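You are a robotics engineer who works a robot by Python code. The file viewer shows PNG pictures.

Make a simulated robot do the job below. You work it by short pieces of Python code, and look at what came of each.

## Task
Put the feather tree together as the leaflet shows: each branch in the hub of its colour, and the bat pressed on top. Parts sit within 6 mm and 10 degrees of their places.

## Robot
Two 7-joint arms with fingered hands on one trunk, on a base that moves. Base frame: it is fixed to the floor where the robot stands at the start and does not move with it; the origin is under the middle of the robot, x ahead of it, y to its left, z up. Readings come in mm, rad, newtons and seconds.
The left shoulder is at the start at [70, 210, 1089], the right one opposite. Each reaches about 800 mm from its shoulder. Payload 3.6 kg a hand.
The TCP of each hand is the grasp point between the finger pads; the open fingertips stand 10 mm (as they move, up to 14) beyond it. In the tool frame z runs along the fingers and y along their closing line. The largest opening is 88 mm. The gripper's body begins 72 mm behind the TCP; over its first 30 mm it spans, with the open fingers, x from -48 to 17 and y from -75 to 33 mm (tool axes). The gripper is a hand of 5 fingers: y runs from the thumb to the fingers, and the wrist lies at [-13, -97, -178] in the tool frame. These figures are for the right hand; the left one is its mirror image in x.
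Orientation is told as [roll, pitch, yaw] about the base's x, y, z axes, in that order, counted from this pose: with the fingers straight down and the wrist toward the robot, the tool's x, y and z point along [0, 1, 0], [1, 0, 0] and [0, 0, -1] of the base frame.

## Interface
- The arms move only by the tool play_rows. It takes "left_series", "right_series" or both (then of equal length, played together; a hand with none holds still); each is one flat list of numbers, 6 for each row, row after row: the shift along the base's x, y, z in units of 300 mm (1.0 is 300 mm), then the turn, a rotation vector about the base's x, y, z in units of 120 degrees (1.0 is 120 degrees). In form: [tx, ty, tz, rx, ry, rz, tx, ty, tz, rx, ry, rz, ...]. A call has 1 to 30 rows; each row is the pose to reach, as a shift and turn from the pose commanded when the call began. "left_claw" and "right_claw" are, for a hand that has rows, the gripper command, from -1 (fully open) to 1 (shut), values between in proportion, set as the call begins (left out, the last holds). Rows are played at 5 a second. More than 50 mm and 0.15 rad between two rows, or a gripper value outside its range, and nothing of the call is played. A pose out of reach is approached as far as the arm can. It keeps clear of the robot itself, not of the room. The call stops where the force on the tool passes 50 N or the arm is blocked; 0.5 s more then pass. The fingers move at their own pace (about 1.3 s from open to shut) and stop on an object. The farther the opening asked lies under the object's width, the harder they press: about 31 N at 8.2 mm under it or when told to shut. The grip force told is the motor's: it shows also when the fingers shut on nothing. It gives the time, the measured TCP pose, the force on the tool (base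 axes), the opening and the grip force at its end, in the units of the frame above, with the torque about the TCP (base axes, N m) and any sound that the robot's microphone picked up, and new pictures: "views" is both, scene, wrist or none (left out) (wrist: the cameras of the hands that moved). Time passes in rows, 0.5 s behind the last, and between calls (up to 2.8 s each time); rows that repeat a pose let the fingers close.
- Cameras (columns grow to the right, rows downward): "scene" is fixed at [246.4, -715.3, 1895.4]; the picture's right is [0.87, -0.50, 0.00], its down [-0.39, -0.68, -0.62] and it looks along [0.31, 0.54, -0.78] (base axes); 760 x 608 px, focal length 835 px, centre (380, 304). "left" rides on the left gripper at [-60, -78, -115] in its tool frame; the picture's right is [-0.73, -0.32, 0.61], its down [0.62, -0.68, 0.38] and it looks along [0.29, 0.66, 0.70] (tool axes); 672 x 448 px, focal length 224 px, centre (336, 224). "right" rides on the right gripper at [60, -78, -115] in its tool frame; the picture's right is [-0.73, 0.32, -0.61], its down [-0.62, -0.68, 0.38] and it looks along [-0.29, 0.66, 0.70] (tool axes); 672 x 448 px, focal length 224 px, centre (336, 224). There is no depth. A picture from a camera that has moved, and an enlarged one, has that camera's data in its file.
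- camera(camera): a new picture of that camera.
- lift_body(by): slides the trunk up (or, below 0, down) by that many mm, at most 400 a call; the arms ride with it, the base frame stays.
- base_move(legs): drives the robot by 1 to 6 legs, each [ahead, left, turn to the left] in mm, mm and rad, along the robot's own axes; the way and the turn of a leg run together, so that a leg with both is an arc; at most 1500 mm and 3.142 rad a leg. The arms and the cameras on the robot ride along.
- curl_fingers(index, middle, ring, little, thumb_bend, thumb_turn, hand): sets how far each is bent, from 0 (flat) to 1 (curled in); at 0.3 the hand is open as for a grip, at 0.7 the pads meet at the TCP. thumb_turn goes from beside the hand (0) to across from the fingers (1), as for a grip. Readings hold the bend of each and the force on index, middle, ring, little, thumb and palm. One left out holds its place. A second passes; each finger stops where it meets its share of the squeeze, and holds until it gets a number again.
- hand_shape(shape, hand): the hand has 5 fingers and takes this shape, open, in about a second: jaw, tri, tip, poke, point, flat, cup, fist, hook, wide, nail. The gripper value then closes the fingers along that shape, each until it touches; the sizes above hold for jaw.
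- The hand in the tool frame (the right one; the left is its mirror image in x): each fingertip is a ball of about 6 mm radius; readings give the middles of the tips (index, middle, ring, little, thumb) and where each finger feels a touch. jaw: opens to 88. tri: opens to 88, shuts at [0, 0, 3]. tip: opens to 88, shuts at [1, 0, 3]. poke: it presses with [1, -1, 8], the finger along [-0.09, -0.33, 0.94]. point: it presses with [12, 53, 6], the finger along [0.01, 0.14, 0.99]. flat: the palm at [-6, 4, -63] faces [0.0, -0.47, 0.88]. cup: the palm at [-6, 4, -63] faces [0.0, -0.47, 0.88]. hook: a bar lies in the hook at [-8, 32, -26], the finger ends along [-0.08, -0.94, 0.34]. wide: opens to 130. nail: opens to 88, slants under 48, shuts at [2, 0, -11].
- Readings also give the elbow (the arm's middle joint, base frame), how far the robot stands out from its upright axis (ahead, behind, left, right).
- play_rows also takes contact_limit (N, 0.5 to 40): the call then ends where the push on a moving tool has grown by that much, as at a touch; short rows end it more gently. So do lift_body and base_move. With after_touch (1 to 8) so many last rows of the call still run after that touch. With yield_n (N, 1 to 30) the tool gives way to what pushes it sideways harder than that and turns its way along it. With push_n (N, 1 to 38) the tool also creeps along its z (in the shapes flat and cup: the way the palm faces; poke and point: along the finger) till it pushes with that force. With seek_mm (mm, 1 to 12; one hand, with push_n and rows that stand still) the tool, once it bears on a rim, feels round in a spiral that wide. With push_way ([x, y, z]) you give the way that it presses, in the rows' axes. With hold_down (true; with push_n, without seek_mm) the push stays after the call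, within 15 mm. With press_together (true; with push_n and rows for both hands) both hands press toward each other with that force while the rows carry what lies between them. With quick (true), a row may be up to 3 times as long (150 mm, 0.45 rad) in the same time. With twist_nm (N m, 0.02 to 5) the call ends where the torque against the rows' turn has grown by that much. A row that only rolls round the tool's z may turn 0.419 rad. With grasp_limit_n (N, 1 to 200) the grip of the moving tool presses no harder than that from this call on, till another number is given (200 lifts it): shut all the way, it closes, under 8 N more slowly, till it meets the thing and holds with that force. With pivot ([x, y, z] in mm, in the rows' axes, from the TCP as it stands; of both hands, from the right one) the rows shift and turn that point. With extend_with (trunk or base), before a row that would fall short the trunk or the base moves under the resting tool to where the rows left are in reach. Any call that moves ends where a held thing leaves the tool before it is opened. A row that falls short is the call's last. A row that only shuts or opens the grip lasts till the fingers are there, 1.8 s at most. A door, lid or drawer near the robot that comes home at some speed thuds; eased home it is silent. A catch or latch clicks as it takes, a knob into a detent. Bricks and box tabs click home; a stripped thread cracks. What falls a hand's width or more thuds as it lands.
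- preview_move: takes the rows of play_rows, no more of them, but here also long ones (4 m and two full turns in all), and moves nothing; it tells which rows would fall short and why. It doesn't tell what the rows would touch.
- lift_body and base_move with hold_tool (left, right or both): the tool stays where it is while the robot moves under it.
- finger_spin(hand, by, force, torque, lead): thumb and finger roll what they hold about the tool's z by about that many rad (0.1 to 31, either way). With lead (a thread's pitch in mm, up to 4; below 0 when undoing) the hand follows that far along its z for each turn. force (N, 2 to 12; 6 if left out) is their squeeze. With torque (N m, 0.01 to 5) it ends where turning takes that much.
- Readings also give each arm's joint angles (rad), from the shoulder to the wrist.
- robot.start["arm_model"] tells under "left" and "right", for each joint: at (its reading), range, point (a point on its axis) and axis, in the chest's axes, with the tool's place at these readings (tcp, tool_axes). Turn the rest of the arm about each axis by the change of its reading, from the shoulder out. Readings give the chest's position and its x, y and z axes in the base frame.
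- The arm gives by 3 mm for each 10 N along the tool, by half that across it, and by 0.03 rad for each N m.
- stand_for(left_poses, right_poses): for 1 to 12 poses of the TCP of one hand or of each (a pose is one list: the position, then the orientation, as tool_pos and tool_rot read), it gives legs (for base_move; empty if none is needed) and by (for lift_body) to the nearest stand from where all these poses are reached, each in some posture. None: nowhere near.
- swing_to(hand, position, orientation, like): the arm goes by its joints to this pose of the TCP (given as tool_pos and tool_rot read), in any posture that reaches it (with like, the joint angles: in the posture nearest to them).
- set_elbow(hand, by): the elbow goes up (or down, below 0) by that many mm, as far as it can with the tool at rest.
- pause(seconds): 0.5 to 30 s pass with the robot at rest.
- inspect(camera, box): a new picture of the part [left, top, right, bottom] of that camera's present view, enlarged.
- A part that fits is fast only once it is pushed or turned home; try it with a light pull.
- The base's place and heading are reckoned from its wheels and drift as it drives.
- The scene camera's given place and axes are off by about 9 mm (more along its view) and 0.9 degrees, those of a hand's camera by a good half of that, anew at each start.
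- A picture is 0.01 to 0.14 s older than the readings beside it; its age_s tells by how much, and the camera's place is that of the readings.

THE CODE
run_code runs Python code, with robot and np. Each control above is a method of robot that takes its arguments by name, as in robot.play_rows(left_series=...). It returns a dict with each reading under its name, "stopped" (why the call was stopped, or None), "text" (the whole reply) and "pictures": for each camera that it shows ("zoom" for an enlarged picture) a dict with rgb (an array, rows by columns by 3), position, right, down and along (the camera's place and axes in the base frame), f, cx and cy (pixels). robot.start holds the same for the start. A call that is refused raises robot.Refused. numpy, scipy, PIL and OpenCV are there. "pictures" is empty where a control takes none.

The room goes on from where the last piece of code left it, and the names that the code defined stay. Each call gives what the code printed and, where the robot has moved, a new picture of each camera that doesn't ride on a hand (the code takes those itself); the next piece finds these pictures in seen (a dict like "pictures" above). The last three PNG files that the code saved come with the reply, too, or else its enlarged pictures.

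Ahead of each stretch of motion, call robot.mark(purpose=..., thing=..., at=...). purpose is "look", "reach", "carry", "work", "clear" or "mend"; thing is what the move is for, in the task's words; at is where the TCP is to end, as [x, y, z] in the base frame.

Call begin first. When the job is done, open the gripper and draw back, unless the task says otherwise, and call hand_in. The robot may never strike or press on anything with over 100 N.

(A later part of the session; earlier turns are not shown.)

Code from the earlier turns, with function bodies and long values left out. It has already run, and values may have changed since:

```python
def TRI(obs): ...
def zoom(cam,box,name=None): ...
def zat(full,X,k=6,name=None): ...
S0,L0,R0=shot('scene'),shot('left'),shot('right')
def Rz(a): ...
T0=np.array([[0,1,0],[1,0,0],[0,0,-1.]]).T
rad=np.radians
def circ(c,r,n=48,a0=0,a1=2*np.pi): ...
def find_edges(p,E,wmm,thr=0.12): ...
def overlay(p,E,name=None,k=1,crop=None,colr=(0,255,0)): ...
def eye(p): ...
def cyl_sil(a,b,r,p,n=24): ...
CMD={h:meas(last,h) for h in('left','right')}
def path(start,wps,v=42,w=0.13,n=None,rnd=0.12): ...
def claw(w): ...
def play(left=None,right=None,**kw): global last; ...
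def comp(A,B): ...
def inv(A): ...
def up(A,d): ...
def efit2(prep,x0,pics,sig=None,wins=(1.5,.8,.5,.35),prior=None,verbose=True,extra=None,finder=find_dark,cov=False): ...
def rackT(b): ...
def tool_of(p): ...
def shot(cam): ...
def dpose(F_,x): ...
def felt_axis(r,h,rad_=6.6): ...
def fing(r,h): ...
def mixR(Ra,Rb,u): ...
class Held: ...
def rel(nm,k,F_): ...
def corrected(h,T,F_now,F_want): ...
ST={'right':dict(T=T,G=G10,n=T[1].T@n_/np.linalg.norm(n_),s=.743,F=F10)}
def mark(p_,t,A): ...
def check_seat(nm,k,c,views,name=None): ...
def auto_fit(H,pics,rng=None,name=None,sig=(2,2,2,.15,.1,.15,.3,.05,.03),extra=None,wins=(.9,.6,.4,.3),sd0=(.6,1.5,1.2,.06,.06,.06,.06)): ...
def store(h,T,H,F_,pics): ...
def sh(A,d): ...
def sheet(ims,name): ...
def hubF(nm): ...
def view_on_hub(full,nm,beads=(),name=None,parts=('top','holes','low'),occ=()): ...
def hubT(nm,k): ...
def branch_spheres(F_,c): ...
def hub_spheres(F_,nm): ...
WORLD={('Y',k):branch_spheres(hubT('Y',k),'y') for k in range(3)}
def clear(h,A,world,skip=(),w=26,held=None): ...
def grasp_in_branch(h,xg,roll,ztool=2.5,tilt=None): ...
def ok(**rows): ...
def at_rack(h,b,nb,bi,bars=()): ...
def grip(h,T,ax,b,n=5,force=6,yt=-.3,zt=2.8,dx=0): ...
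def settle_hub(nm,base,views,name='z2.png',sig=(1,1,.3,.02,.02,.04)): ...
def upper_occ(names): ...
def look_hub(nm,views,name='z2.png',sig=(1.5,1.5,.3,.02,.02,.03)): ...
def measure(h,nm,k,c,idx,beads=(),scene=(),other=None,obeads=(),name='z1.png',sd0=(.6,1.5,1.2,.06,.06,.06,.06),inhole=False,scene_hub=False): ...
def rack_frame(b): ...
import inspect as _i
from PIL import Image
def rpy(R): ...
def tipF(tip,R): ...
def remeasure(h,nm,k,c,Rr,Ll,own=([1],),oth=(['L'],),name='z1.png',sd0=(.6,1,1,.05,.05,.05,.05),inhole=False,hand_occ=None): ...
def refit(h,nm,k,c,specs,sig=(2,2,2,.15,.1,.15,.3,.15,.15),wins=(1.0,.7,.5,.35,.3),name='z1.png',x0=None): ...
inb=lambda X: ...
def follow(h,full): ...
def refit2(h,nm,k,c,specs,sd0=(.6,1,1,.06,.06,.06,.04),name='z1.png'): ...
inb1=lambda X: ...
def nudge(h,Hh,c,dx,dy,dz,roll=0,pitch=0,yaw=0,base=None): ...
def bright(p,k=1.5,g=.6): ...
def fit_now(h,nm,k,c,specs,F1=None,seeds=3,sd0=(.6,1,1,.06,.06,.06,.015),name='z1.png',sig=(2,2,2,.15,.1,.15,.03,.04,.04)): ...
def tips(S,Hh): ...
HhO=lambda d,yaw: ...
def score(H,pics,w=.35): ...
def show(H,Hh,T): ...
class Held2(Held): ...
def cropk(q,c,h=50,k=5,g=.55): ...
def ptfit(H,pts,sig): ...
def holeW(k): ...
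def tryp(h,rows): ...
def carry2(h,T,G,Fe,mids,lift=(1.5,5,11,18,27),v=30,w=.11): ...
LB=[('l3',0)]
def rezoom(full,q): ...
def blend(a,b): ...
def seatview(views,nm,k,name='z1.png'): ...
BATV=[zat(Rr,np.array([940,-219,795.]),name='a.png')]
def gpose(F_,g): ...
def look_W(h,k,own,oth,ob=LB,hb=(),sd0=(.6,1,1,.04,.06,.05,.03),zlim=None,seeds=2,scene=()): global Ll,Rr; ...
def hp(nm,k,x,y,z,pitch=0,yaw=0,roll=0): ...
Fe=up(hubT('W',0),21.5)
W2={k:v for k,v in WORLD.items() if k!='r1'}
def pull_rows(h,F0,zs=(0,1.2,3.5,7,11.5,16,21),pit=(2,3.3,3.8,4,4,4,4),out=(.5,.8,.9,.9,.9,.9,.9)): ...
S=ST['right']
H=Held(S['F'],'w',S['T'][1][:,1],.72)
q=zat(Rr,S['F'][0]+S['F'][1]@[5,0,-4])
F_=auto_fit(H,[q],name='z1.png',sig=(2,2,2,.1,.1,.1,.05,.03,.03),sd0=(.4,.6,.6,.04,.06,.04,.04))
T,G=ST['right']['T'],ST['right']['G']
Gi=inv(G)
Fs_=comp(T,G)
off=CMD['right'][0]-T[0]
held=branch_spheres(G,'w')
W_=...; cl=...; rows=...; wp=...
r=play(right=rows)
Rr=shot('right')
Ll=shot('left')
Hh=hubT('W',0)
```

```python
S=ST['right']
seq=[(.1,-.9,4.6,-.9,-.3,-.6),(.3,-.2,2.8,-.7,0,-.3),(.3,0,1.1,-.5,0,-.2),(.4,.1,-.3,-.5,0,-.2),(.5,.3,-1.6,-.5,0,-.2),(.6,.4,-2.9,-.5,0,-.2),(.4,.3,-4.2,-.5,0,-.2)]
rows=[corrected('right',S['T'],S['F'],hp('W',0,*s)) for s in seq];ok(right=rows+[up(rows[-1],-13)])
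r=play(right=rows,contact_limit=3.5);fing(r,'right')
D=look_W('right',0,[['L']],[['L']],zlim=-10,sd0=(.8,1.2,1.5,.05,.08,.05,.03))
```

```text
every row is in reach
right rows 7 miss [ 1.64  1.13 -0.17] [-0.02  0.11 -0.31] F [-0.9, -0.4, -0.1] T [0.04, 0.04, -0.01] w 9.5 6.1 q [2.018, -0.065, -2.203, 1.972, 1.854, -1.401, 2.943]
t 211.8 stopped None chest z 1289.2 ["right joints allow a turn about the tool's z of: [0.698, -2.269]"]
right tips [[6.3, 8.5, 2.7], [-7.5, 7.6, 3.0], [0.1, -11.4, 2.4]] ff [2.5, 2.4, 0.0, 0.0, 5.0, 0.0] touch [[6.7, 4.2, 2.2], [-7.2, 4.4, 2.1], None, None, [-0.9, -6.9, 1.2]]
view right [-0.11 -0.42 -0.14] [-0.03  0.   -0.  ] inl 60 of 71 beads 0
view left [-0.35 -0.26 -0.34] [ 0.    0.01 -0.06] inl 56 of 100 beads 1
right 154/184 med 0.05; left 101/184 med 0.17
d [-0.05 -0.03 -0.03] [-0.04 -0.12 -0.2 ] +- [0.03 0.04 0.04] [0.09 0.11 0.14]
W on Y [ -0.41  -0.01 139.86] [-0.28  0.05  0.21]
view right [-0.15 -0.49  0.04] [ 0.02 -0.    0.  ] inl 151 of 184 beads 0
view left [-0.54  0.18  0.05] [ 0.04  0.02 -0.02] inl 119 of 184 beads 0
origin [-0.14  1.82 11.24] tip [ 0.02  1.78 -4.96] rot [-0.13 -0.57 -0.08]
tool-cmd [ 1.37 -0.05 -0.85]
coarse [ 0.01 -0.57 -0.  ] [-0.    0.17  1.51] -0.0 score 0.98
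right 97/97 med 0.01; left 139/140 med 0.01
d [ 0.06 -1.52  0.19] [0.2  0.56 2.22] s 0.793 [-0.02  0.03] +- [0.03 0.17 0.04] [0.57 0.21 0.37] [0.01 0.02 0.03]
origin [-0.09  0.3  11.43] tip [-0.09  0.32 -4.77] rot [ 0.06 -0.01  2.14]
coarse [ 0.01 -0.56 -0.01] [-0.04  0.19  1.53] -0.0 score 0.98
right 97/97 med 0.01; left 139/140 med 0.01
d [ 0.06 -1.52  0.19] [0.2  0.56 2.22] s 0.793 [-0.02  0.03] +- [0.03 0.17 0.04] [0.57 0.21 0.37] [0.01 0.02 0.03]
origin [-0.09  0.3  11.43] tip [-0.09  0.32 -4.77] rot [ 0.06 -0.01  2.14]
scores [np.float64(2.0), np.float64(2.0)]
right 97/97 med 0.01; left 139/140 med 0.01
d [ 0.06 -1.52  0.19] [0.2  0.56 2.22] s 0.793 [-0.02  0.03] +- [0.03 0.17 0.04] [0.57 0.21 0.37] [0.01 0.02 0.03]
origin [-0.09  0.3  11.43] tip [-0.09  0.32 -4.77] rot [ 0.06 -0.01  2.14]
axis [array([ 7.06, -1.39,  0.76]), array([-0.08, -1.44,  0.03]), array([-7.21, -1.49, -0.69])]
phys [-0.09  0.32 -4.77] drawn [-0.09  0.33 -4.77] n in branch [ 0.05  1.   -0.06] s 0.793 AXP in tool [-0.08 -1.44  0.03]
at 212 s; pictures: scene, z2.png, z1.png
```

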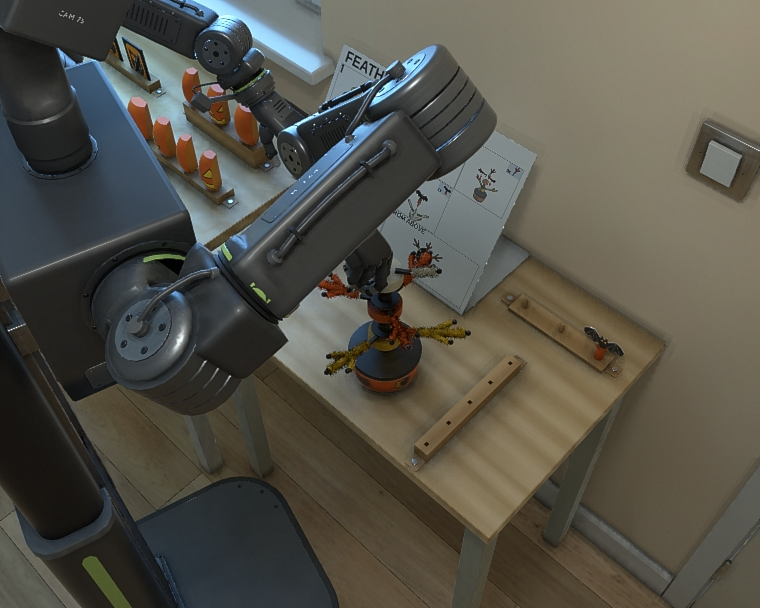

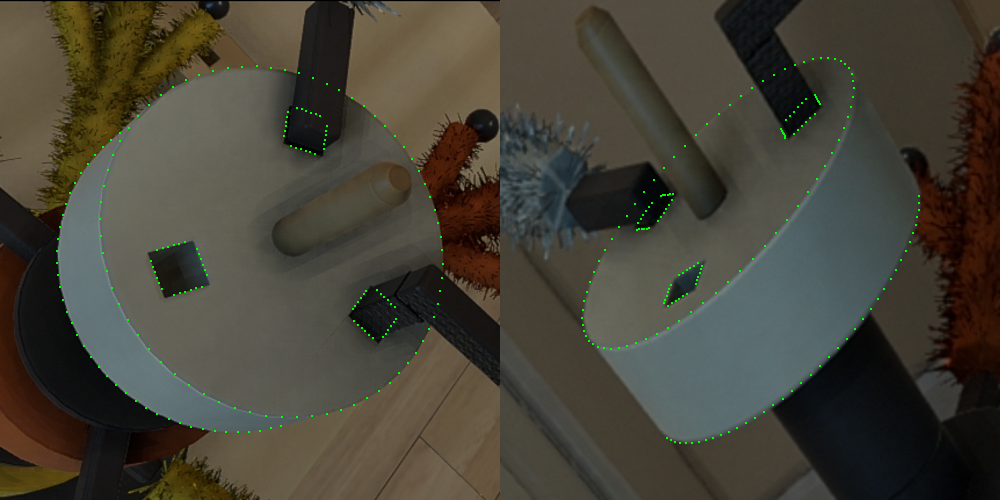

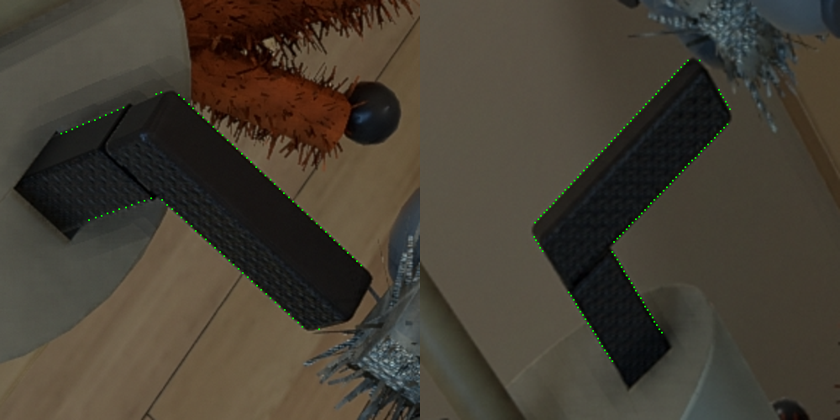

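```python
Hh=hubT('W',0);ctip=Hh[0]-(ST['right']['T'][0]-CMD['right'][0])
steps=[(0,-.4,-1.5,0,-.3),(0,-.8,-4.3,0,-.6),(0,-1,-7.4,0,-.8),(0,-1,-10.2,0,-1),(0,-1,-12,0,-1)]
rows=[nudge('right',Hh,ctip,*s) for s in steps];ok(right=rows)
r=play(right=rows,contact_limit=4);fing(r,'right')
Rr=shot('right');Ll=shot('left');look_hub('W',[(Rr,()),(Ll,LB)],sig=(2.5,2.5,.3,.04,.04,.04));view_on_hub(Rr,'W');view_on_hub(Ll,'W');follow('right',Rr);rel('W',0,ST['right']['F'])
seatview([Rr,Ll],'W',0)
```

```text
every row is in reach
right rows 5 miss [ 0.02  0.2  -0.03] [ 0.06 -0.02 -0.25] F [-0.3, -1.3, 0.0] T [0.02, -0.03, 0.03] w 9.5 6.5 q [1.986, -0.082, -2.218, 1.946, 1.847, -1.398, 2.936]
t 213.2 stopped None chest z 1289.2 ["right joints allow a turn about the tool's z of: [0.698, -2.269]"]
right tips [[6.3, 8.5, 2.7], [-7.5, 7.6, 3.0], [0.1, -11.4, 2.4]] ff [2.5, 2.3, 0.1, 0.0, 4.9, 0.0] touch [[6.9, 3.5, 1.7], [-6.4, 4.6, 2.3], None, None, [-0.4, -7.1, 1.1]]
view right [ 0.01  0.23 -0.27] [-0.01 -0.    0.  ] inl 61 of 72 beads 0
view left [-0.3  -0.29 -0.39] [ 0.    0.   -0.07] inl 56 of 100 beads 1
right 146/184 med 0.04; left 110/184 med 0.16
d [ 0.03 -0.1  -0.05] [0.09 0.05 0.09] +- [0.03 0.04 0.04] [0.09 0.11 0.14]
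W on Y [ -0.38  -0.1  139.81] [-0.2  0.1  0.3]
view right [-0.01  0.21 -0.08] [ 0.03 -0.    0.  ] inl 147 of 184 beads 0
view left [-0.42 -0.34 -0.17] [ 0.04  0.01 -0.03] inl 120 of 184 beads 0
origin [ 0.07 -1.   -0.42] tip [  0.33  -0.99 -16.62] rot [ 0.01 -0.93  2.14]
at 213 s; pictures: scene, z2.png, z1.png
```

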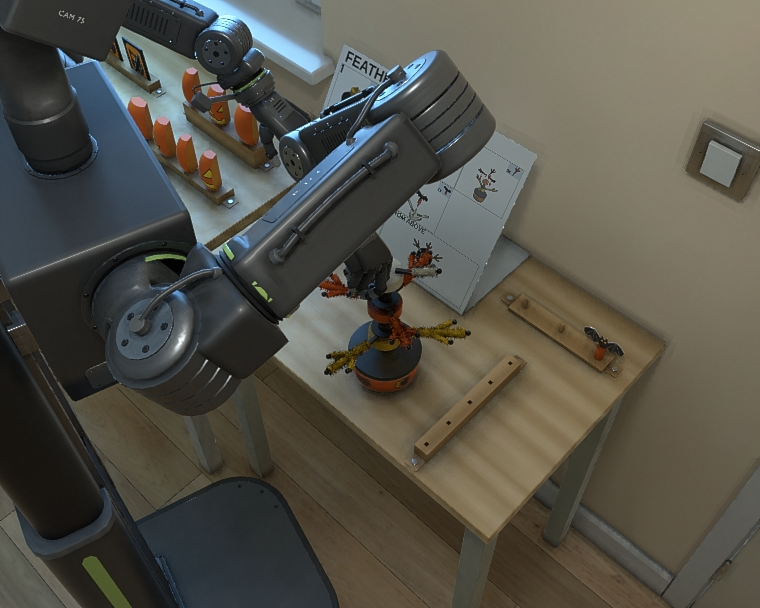

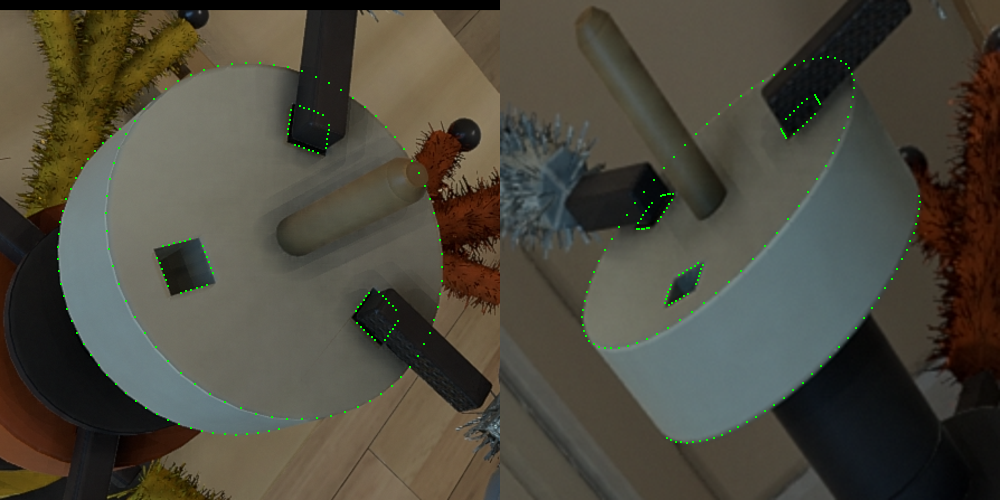

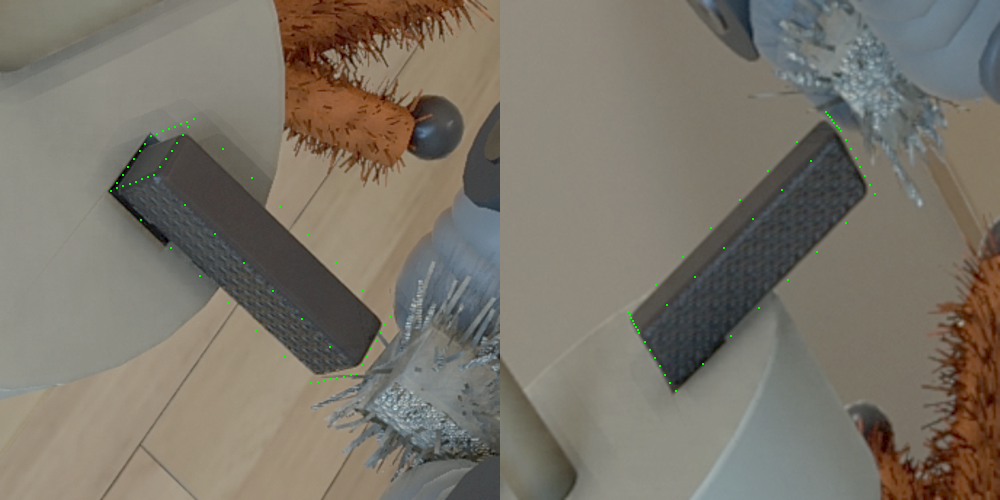

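```python
WORLD['W',0]=branch_spheres(hubT('W',0),'w')
qs=zoom('scene',[562,310,646,377],None);Image.fromarray((255*(qs['rgb']/255.)**.6).astype('uint8')).resize((1330,1064),Image.BICUBIC).save('a.png')
ql=zat(Ll,np.array([940,-219,795.]));bright(ql,1.6).save('b.png')
zoom('scene',[385,180,455,236],'c.png');
```

```text
at 213 s; pictures: a.png, b.png, c.png
```

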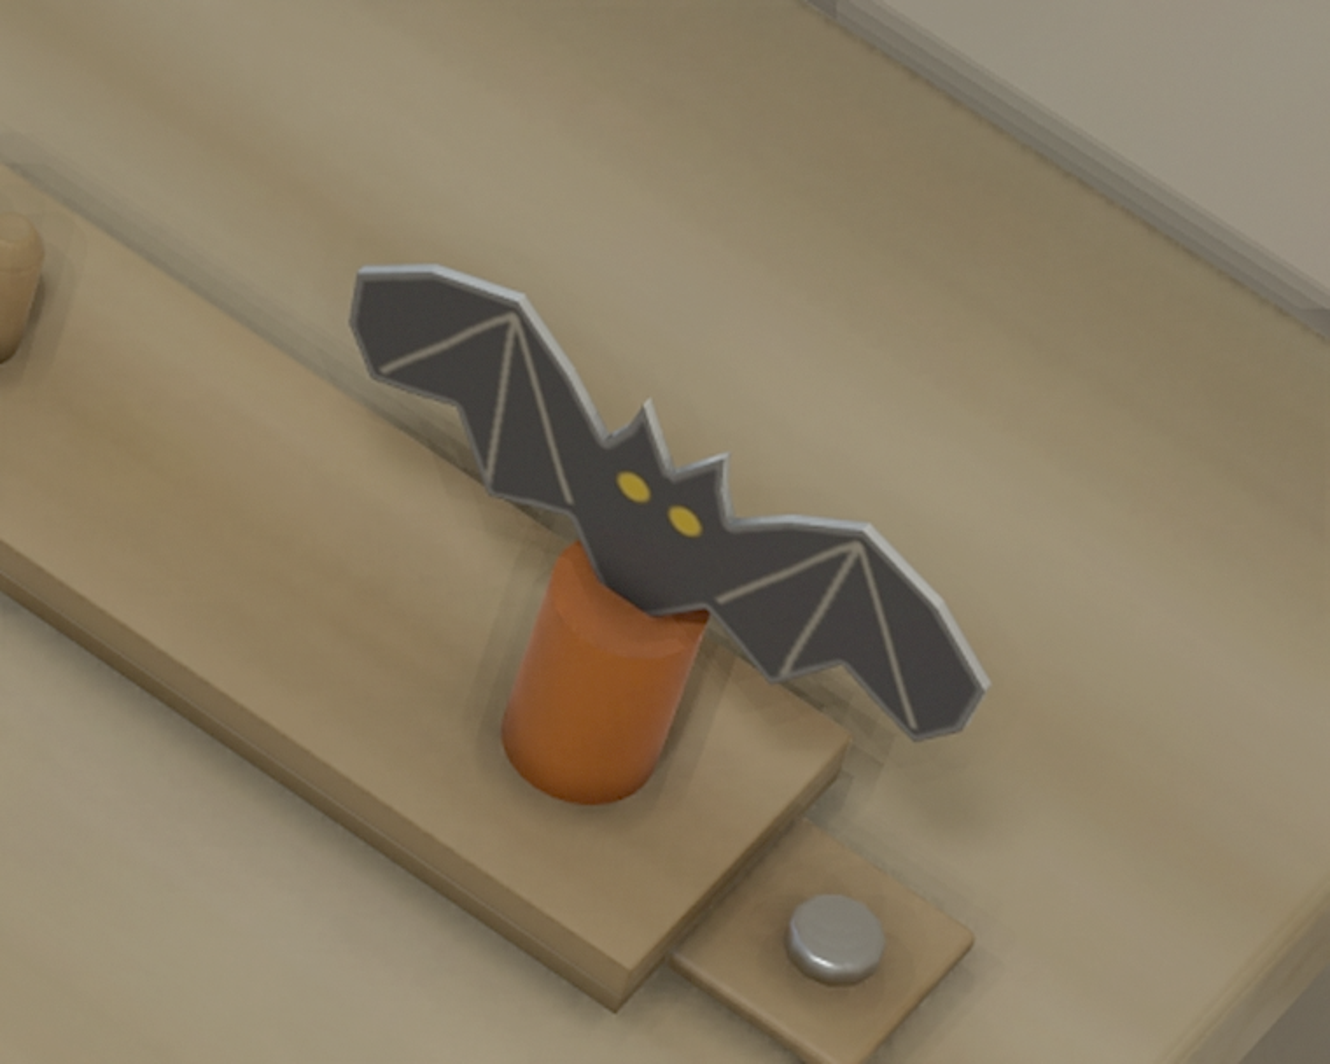

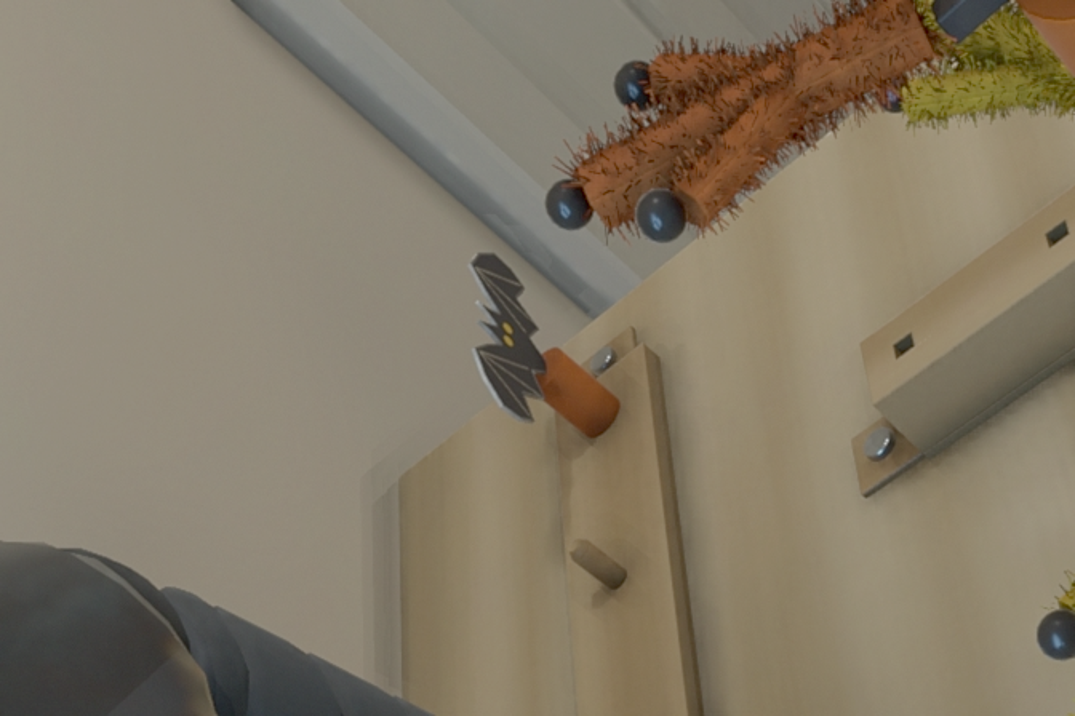

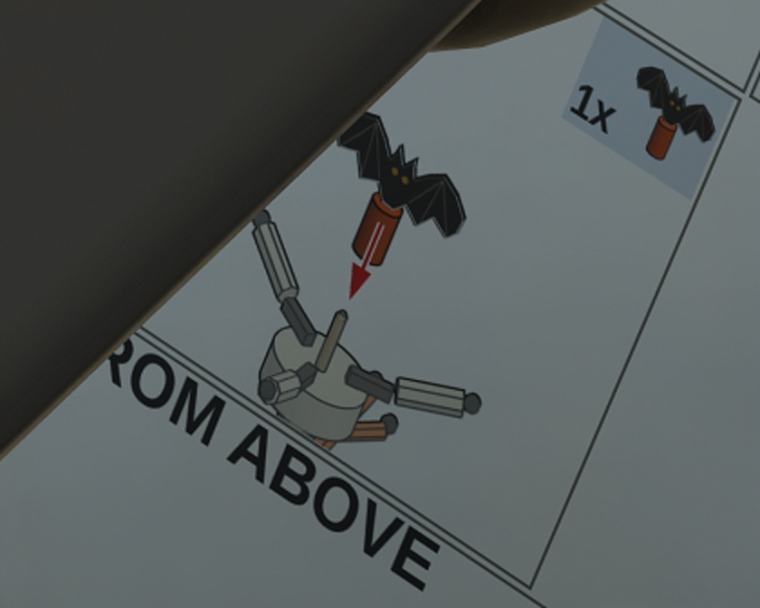

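```python
qr=BATV[0];sc=lambda u,v:(qs,u/1.75,v/1.75);lf=lambda u,v:(ql,u/1.6,v/1.6)
pt={'eyeL':[sc(633,487),lf(509,341.5),(qr,381,200)],'eyeR':[sc(685,521),lf(507.5,329),(qr,410,222)],'earL':[sc(647,402),(qr,439,184)],'earR':[sc(724,456),(qr,486,218)],'knR':[sc(865,529),(qr,574,272)],'tipR':[sc(987,687),(qr,591,309)],'lowR':[sc(917,739),(qr,497,320)]}
BP={k:TRI(v) for k,v in pt.items()}
for k,v in BP.items():print(k,v)
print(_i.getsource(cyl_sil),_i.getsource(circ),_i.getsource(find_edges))
```

```text
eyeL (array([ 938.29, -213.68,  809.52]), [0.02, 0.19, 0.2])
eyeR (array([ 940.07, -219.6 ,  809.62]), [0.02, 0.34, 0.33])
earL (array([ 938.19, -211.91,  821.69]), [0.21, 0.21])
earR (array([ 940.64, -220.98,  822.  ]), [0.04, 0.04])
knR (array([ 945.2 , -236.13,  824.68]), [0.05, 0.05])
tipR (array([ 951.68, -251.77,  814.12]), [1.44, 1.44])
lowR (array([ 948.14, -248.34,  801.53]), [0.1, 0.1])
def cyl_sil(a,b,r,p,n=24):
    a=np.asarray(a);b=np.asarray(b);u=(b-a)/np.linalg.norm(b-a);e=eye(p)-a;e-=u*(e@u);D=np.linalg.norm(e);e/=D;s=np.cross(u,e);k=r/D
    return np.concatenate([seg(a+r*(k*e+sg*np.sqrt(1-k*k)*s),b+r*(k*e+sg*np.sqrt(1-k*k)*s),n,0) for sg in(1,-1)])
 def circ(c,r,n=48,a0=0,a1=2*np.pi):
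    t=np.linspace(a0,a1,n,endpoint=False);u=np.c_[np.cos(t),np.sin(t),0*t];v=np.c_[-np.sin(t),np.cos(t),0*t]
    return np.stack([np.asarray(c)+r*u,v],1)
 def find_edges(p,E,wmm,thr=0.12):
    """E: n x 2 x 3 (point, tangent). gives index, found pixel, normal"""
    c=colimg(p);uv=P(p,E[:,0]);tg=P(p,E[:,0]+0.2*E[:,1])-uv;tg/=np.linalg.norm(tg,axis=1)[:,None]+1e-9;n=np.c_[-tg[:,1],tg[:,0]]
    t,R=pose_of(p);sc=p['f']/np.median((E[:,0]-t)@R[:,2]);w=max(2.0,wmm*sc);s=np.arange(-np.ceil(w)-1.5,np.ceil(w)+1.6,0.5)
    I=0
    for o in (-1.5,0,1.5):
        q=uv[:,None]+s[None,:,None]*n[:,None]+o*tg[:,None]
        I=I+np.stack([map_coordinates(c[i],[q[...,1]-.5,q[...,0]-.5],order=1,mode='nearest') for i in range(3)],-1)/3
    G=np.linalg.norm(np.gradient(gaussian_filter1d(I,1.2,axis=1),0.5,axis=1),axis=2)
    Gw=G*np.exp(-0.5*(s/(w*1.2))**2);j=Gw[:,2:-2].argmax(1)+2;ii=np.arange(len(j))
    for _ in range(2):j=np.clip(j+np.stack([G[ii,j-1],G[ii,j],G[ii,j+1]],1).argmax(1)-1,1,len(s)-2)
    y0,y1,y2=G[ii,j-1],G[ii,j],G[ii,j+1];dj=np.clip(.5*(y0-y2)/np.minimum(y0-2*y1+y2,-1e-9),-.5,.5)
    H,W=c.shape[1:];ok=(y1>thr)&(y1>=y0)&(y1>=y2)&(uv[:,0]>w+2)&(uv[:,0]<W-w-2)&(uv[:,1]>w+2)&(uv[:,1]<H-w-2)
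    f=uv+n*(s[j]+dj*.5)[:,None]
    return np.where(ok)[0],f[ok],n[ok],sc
at 213 s; pictures: none, as the robot has not moved
```

```python
def tube_edges(F_,p,r_,L_,parts=('side','bot','top'),z0=2,z1=None):
    """F_: frame at the tube's bottom centre"""
    e=(p.setdefault('eye0',eye(p))-F_[0])@F_[1];a=p.setdefault('a0',np.arctan2(e[1],e[0]));E=[]
    if 'side' in parts:E.append(cyl_sil(F_[0]+F_[1][:,2]*z0,F_[0]+F_[1][:,2]*(z1 or L_-3),r_,p,16))
    C=[]
    if 'bot' in parts:C.append(circ([0,0,0],r_,24,a-1.25,a+1.35))
    if 'top' in parts:C.append(circ([0,0,L_],r_,16,a-.9,a+1.0))
    if C:C=np.concatenate(C);E.append(np.stack([F_[0]+C[:,0]@F_[1].T,C[:,1]@F_[1].T],1))
    return np.concatenate(E)
FB0=(np.array([939.6,-216.5,768.]),Rz(rad(16.3)));pp=[qs,ql,qr]
for q in pp:q.pop('a0',None);q.pop('eye0',None)
prep=lambda x,p:(lambda x:tube_edges(dpose(FB0,np.r_[x[:3],0,0,0]),p,7.5+x[3],27+x[4],('side','bot','top') if p is qs else ('side','bot')))
x=efit2(prep,np.zeros(5),pp,sig=np.array([3,3,3,2,4]),wins=(3,2,1.2,.7,.4),finder=find_edges);print(x)
FB=dpose(FB0,np.r_[x[:3],0,0,0]);BR,BL=7.5+x[3],27+x[4];print(FB[0],BR,BL)
sheet([overlay(p,prep(x,p)(x),crop=1.5) for p in pp],'z1.png')
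for k,v in BP.items():print(k,(v[0]-FB[0])@FB[1])
```

```text
scene 70/72 med 0.03; left 34/56 med 0.11; right 12/56 med 0.29
[ 0.52 -0.09 -0.98  0.47 -1.02]
[ 940.12 -216.44  767.02] 7.973690304432561 25.980487253498566
eyeL [-0.99  3.16 42.51]
eyeR [-0.93 -3.01 42.6 ]
earL [-0.58  4.89 54.68]
earR [-0.78 -4.5  54.98]
knR [ -0.65 -20.32  57.66]
tipR [  1.17 -37.15  47.1 ]
lowR [ -1.26 -32.86  34.51]
at 213 s; pictures: z1.png
```

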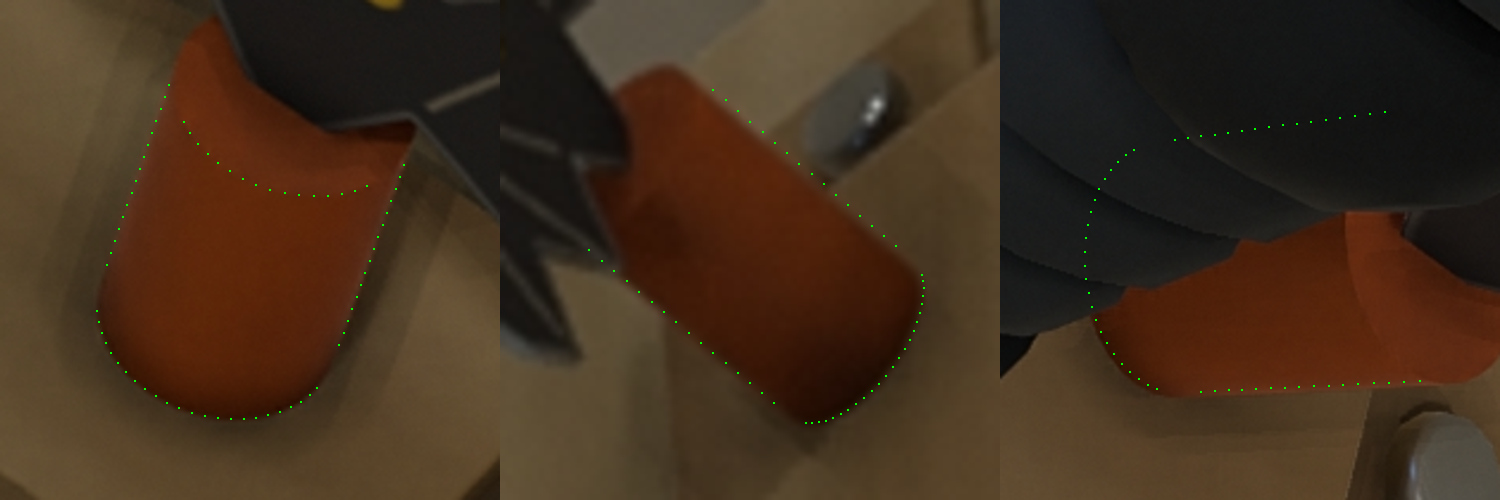

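```python
c0=CMD['right'];zl=-c0[1][:,2];WAIT_R2=(np.array([790,-275,930.]),Rz(rad(16.3))@T0)
R0=[c0,c0,sh(c0,zl*4),sh(c0,zl*15),sh(c0,zl*29+[1,-2,0])]
R_=R0+path(R0[-1],[(np.array([600,-130,1056.]),mixR(c0[1],WAIT_R2[1],.15)),(np.array([690,-240,1010.]),mixR(c0[1],WAIT_R2[1],.65)),WAIT_R2],v=36,w=.125)
gL=grasp_in_branch('left',32.5,6,1.3,11);AL=gpose(rackT('l3'),gL);Apre=sh(AL,[-1,-1,2.2]);E3=gpose(hubT('W',2),gL)
cl_=CMD['left']
L_=path(cl_,[(np.array([600,222,900.]),mixR(cl_[1],AL[1],.7)),up(Apre,45),up(Apre,18),Apre],v=30,w=.12,n=len(R_)-3);L_=[cl_,cl_]+L_+[L_[-1]]
print(len(R_),len(L_),[clear('right',A,WORLD,w=27)[0] for A in R_]);print([clear('left',A,WORLD,skip=('l3',),w=26)[0] for A in L_],[clear('left',A,{'l3':WORLD['l3']},w=26)[0] for A in L_[-5:]])
ok(left=L_,right=R_)
print(tryp('left',L_[2::2]+[Apre,up(AL,25),(np.array([620,190,900.]),mixR(AL[1],E3[1],.3)),(np.array([635,110,1020.]),mixR(AL[1],E3[1],.7)),up(E3,30),E3]))
```

```text
19 19 [4.2, 4.2, 4.4, 8.8, 18.3, 17.2, 29.3, 47.5, 64.5, 68.5, 68.6, 74.2, 86.1, 100.3, 102.2, 98.5, 103.0, 111.8, 115.8]
[152.1, 152.1, 150.0, 143.6, 138.0, 133.7, 130.6, 129.1, 128.9, 129.3, 131.1, 133.4, 118.1, 101.7, 88.5, 83.5, 85.5, 86.7, 86.7] [36.2, 16.3, 4.6, 4.1, 4.1]
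every row is in reach
left hand would fall short: row 13, 14, 15 (row 13: the arm would meet the other arm; short by 9.0 mm and 0.017 rad; the last pose is in reach with the trunk moved by -250.0 mm; with extend_with the robot looks for a place from which the rows are in reach)
at 213 s; pictures: scene
```

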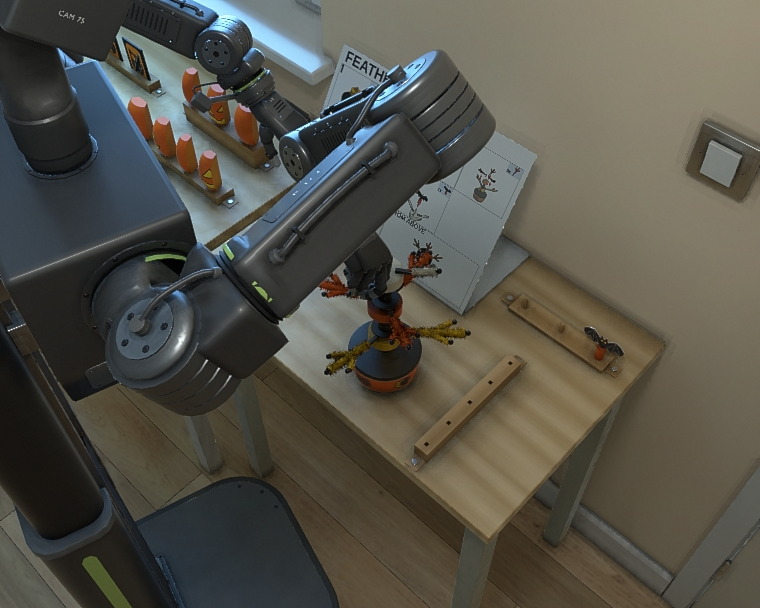

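```python
mark('reach','white branch',AL)
r=play(left=L_,right=R_,right_claw=claw(27));fing(r,'left');print(r['left_elbow'],r['right_elbow']);assert not r['stopped']
T,G,ax=at_rack('left','l3',[],[0])
look_hub('W',[(S0,None)],sig=(1,1,.1,.01,.01,.03));WORLD['W']=hub_spheres(hubF('W'),'W')
D=check_seat('W',0,'w',[(S0,[['bar'],[0]])],'z3.png')
```

```text
left rows 19 miss [1.84 0.56 0.25] [-0.01 -0.17  0.61] F [0.5, -0.4, 0.0] T [-0.03, -0.02, 0.05] w 26.4 0.1 q [1.04, 0.963, -2.073, 2.011, 0.206, -1.264, 1.904]
right rows 19 miss [-0.8  0.7 -0.5] [-0.02  0.06 -0.09] F [-0.2, -0.1, -0.3] T [0.02, 0.02, -0.01] w 27.4 0.1 q [1.674, 0.833, -2.293, 1.721, 0.754, -0.492, 1.216]
t 219.2 stopped None chest z 1282.5 ["left joints allow a turn about the tool's z of: [1.222, -0.175]", "right joints allow a turn about the tool's z of: [2.269, -0.175]"]
left tips [[-6.6, 20.1, 4.2], [7.3, 19.1, 3.0], [-0.2, -20.5, 3.1]] ff [0.1, 0.0, 0.1, 0.0, 0.1, 0.0] touch None
[465.5, 397.5, 1171.1] [527.2, -470.8, 1288.3]
left 78/78 med 0.03
pnp 1 (array([-0.33, -0.33, -0.4 , -0.  ,  0.  , -0.  ]), np.float64(0.007367666820513819))
bead left 0 0.11 (array([ -2.06, -28.08]), np.float64(3.92), np.float64(0.43))
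left 27/67 med 0.25
d [-0.19  0.21 -0.33] [ 0.35  0.57 -3.86] +- [0.16 0.15 0.23] [0.56 0.26 0.22] extra [-0.03  0.59]
[array([-6.29,  1.81,  2.81]), array([0.86, 2.34, 2.61]), array([8.01, 2.87, 2.42])] tool-cmd [ 1.08  0.15 -1.1 ]
scene 126/184 med 0.08
d [ 0.01 -0.06 -0.01] [ 0.03 -0.24  0.12] +- [0.08 0.07 0.1 ] [0.21 0.22 0.24]
W on Y [ -0.36  -0.16 139.8 ] [-0.17 -0.14  0.42]
coarse [ 0.13  0.13 -0.08] [-1.13  1.51 -0.62] -0.1 score 0.9
scene 59/69 med 0.09; scene 18/28 med 0.13
d [ 0.04 -0.22  0.35] [-4.26  0.36 -0.79] s 1.0 [ 0. -0.] +- [0.32 0.29 0.52] [1.02 0.18 0.26] [0. 0. 0.]
origin [ 0.25 -0.22  0.35] tip [ -0.14  -1.42 -15.8 ] rot [-4.27  1.35 -0.75]
at 219 s; pictures: scene, z1.png, z2.png, z3.png
```

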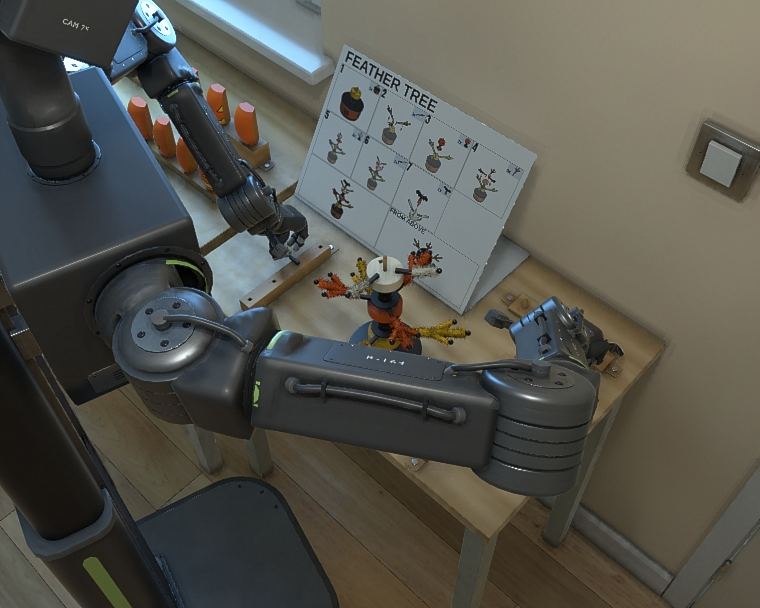

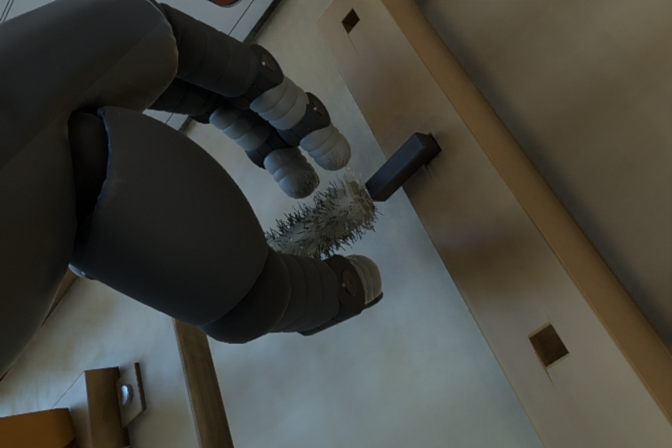

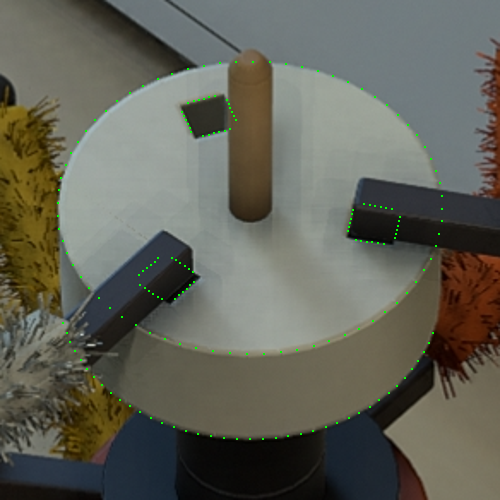

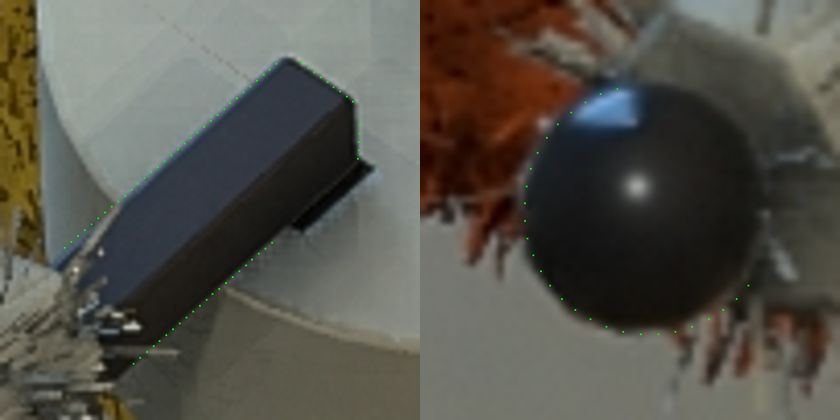

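```python
T,G,ax=at_rack('left','l3',[],[])
assert abs(ax[1][1])<3.5 and -2<ax[1][2]<5
T,G=grip('left',T,ax,'l3',force=6.5,zt=1.5,dx=0)
Ll=shot('left');F0=rackT('l3');zat(Ll,F0[0]+F0[1]@[22,0,3],k=4,name='b.png');print(tool_of(Ll)[0]-T[0])
```

```text
left 79/79 med 0.04
pnp 1 (array([ 0.01, -0.02, -0.01,  0.  ,  0.  , -0.  ]), np.float64(0.00028736784236116364))
left 72/72 med 0.02
d [ 0.03 -0.09 -0.05] [-0.13  0.11  0.23] +- [0.14 0.15 0.23] [0.56 0.56 0.45] extra []
[array([-5.94,  0.19,  2.53]), array([1.23, 0.21, 2.33]), array([8.4 , 0.23, 2.13])] tool-cmd [ 1.09  0.13 -1.11]
left rows 5 miss [-0.21  0.77 -0.69] [-0.03 -0.3   0.5 ] F [0.5, -0.3, 0.8] T [-0.02, -0.01, 0.01] w 8.2 6.7 q [1.037, 0.962, -2.073, 2.005, 0.204, -1.26, 1.906]
t 220.8 stopped None chest z 1282.5 ["left joints allow a turn about the tool's z of: [1.222, -0.175]"]
left tips [[-7.2, 8.5, 3.7], [7.9, 8.8, 3.7], [-0.3, -11.7, 2.2]] ff [3.8, 1.9, 0.0, 0.1, 5.6, 0.1] touch [[-6.5, 4.5, 3.2], [8.1, 3.7, 2.3], None, None, [0.6, -7.2, 1.7]]
felt [ 0.7  -1.5   1.22]
[-1.2   0.45  0.01]
at 221 s; pictures: scene, z1.png, b.png
```

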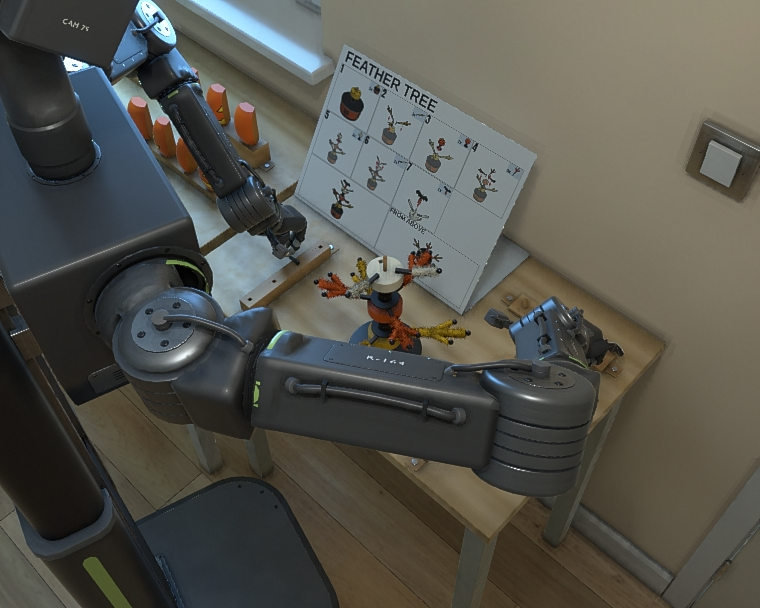

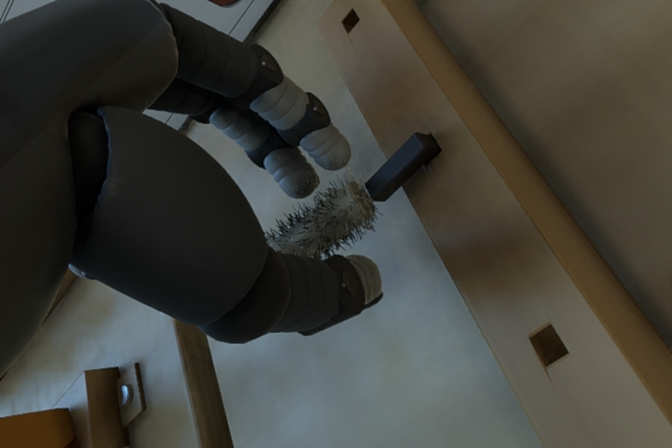

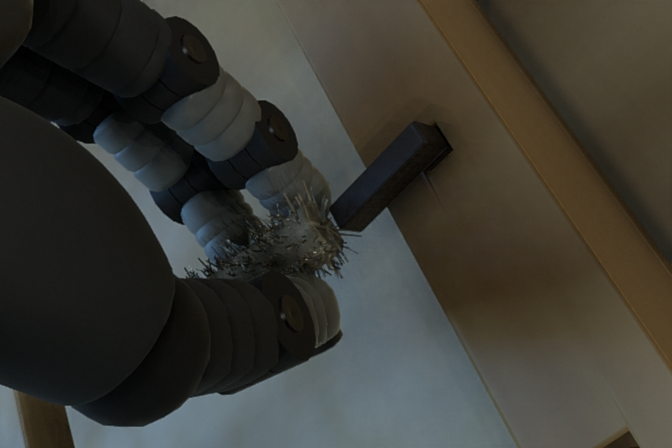

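```python
rows=pull_rows('left',F0,zs=(.3,1.8,4.2,8,12.5,17,22),pit=(1.8,3,3.4,3.5,3.5,3.5,3.5));ok(left=rows)
Fe=up(hubT('W',2),21.8);mark('carry','white branch',comp(hubT('W',2),inv(G)))
r=play(left=rows,contact_limit=3.5);fing(r,'left');assert not r['stopped'];fa=felt_axis(r,'left');print(fa);assert fa[2]<5
Ll=shot('left');follow('left',Ll)
S=ST['left'];H=Held(S['F'],'w',S['T'][1][:,1],.74);q=zat(Ll,S['F'][0]+S['F'][1]@[5,0,-4]);q['use']=['L']
F_=auto_fit(H,[q],name='z1.png',sig=(2,2,2,.1,.1,.1,.05,.03,.03),sd0=(.4,.8,.8,.04,.06,.04,.04));store('left',S['T'],H,F_,[q])
T,G=ST['left']['T'],ST['left']['G'];Gi=inv(G);Fs_=comp(T,G);off=CMD['left'][0]-T[0];print(off,np.degrees(H.x[3:6]));assert np.abs(H.x[3:6]).max()<.14
held=branch_spheres(G,'w');W2={k:v for k,v in WORLD.items() if k!='l3'}
wp=[(np.array(p_,float),mixR(Fs_[1],Fe[1],u)) for p_,u in[((612,165,900),.2),((630,75,1015),.65),((634,-12,1042),.95)]]+[Fe]
W_=[comp(w_,Gi) for w_ in wp];W_=[(a+[-1.5,.3,.5],b) for a,b in W_]
rows=path(CMD['left'],W_,v=30,w=.115);rows+=[rows[-1]]
cl=[clear('left',A,W2,w=10,held=held) for A in rows];print(len(rows),[c[0] for c in cl]);ok(left=rows+[up(rows[-1],-22)]);assert min(c[0] for c in cl[:-4])>12
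r=play(left=rows);fing(r,'left');assert not r['stopped'];print(r['left_elbow'],felt_axis(r,'left'));WORLD.pop('l3');LB=[]
Ll=shot('left');Hh=hubT('W',2);bright(zat(Ll,Hh[0]+Hh[1]@[20,0,10],k=3),1).save('a.png');bright(zat(S0,Hh[0]+Hh[1]@[15,0,15]),1).save('c.png')
```

```text
every row is in reach
left rows 7 miss [ 1.54  0.41 -0.57] [0.06 0.09 0.39] F [-0.1, 0.0, 0.7] T [-0.04, -0.03, -0.02] w 6.0 6.7 q [1.065, 1.047, -2.051, 2.086, 0.208, -1.22, 1.885]
t 222.9 stopped None chest z 1282.5 ["left joints allow a turn about the tool's z of: [1.047, -1.047]"]
left tips [[-7.2, 8.5, 3.7], [8.1, 8.2, 3.7], [0.4, -10.5, 3.2]] ff [3.1, 2.4, 0.0, 0.1, 5.5, 0.0] touch [[-6.9, 4.0, 3.4], [7.3, 4.4, 2.3], None, None, [1.1, -6.9, 2.3]]
[ 0.65 -1.34  1.09]
coarse [0.2  0.39 0.18] [ 0.04 -2.74 -1.43] 0.01 score 0.92
left 117/117 med 0.01
d [ 0.42  2.   -0.88] [-0.93 -2.02 -3.56] s 0.785 [-0.01  0.  ] +- [0.37 0.46 0.73] [0.67 0.58 0.59] [0.02 0.03 0.03]
axis [array([-5.88, -0.85,  1.65]), array([ 1.27, -0.43,  1.13]), array([ 8.41, -0.02,  0.62])]
[-0.44 -0.1   1.28] [-0.93 -2.02 -3.56]
15 [89.4, 86.0, 90.5, 95.2, 80.7, 73.1, 75.7, 85.6, 80.0, 68.5, 44.4, 23.9, 7.5, 3.4, 3.4]
every row is in reach
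left rows 15 miss [ 0.89  0.88 -1.66] [-0.03  0.07  0.56] F [0.0, -0.2, 0.5] T [-0.01, -0.05, 0.02] w 7.3 6.2 q [1.993, 0.267, -2.175, 2.211, 1.11, -1.239, 1.885]
t 227.0 stopped None chest z 1282.4 ["left joints allow a turn about the tool's z of: [1.047, -1.396]"]
left tips [[-6.6, 7.9, 3.2], [6.9, 8.9, 2.8], [0.8, -10.9, 2.1]] ff [4.0, 1.7, 0.1, 0.1, 5.6, 0.1] touch [[-5.8, 3.0, 2.0], [8.4, 4.5, 0.8], None, None, [-0.4, -7.2, 0.5]]
[584.1, 216.0, 1394.2] [ 0.45 -1.8  -1.44]
at 227 s; pictures: scene, z1.png, a.png, c.png
```

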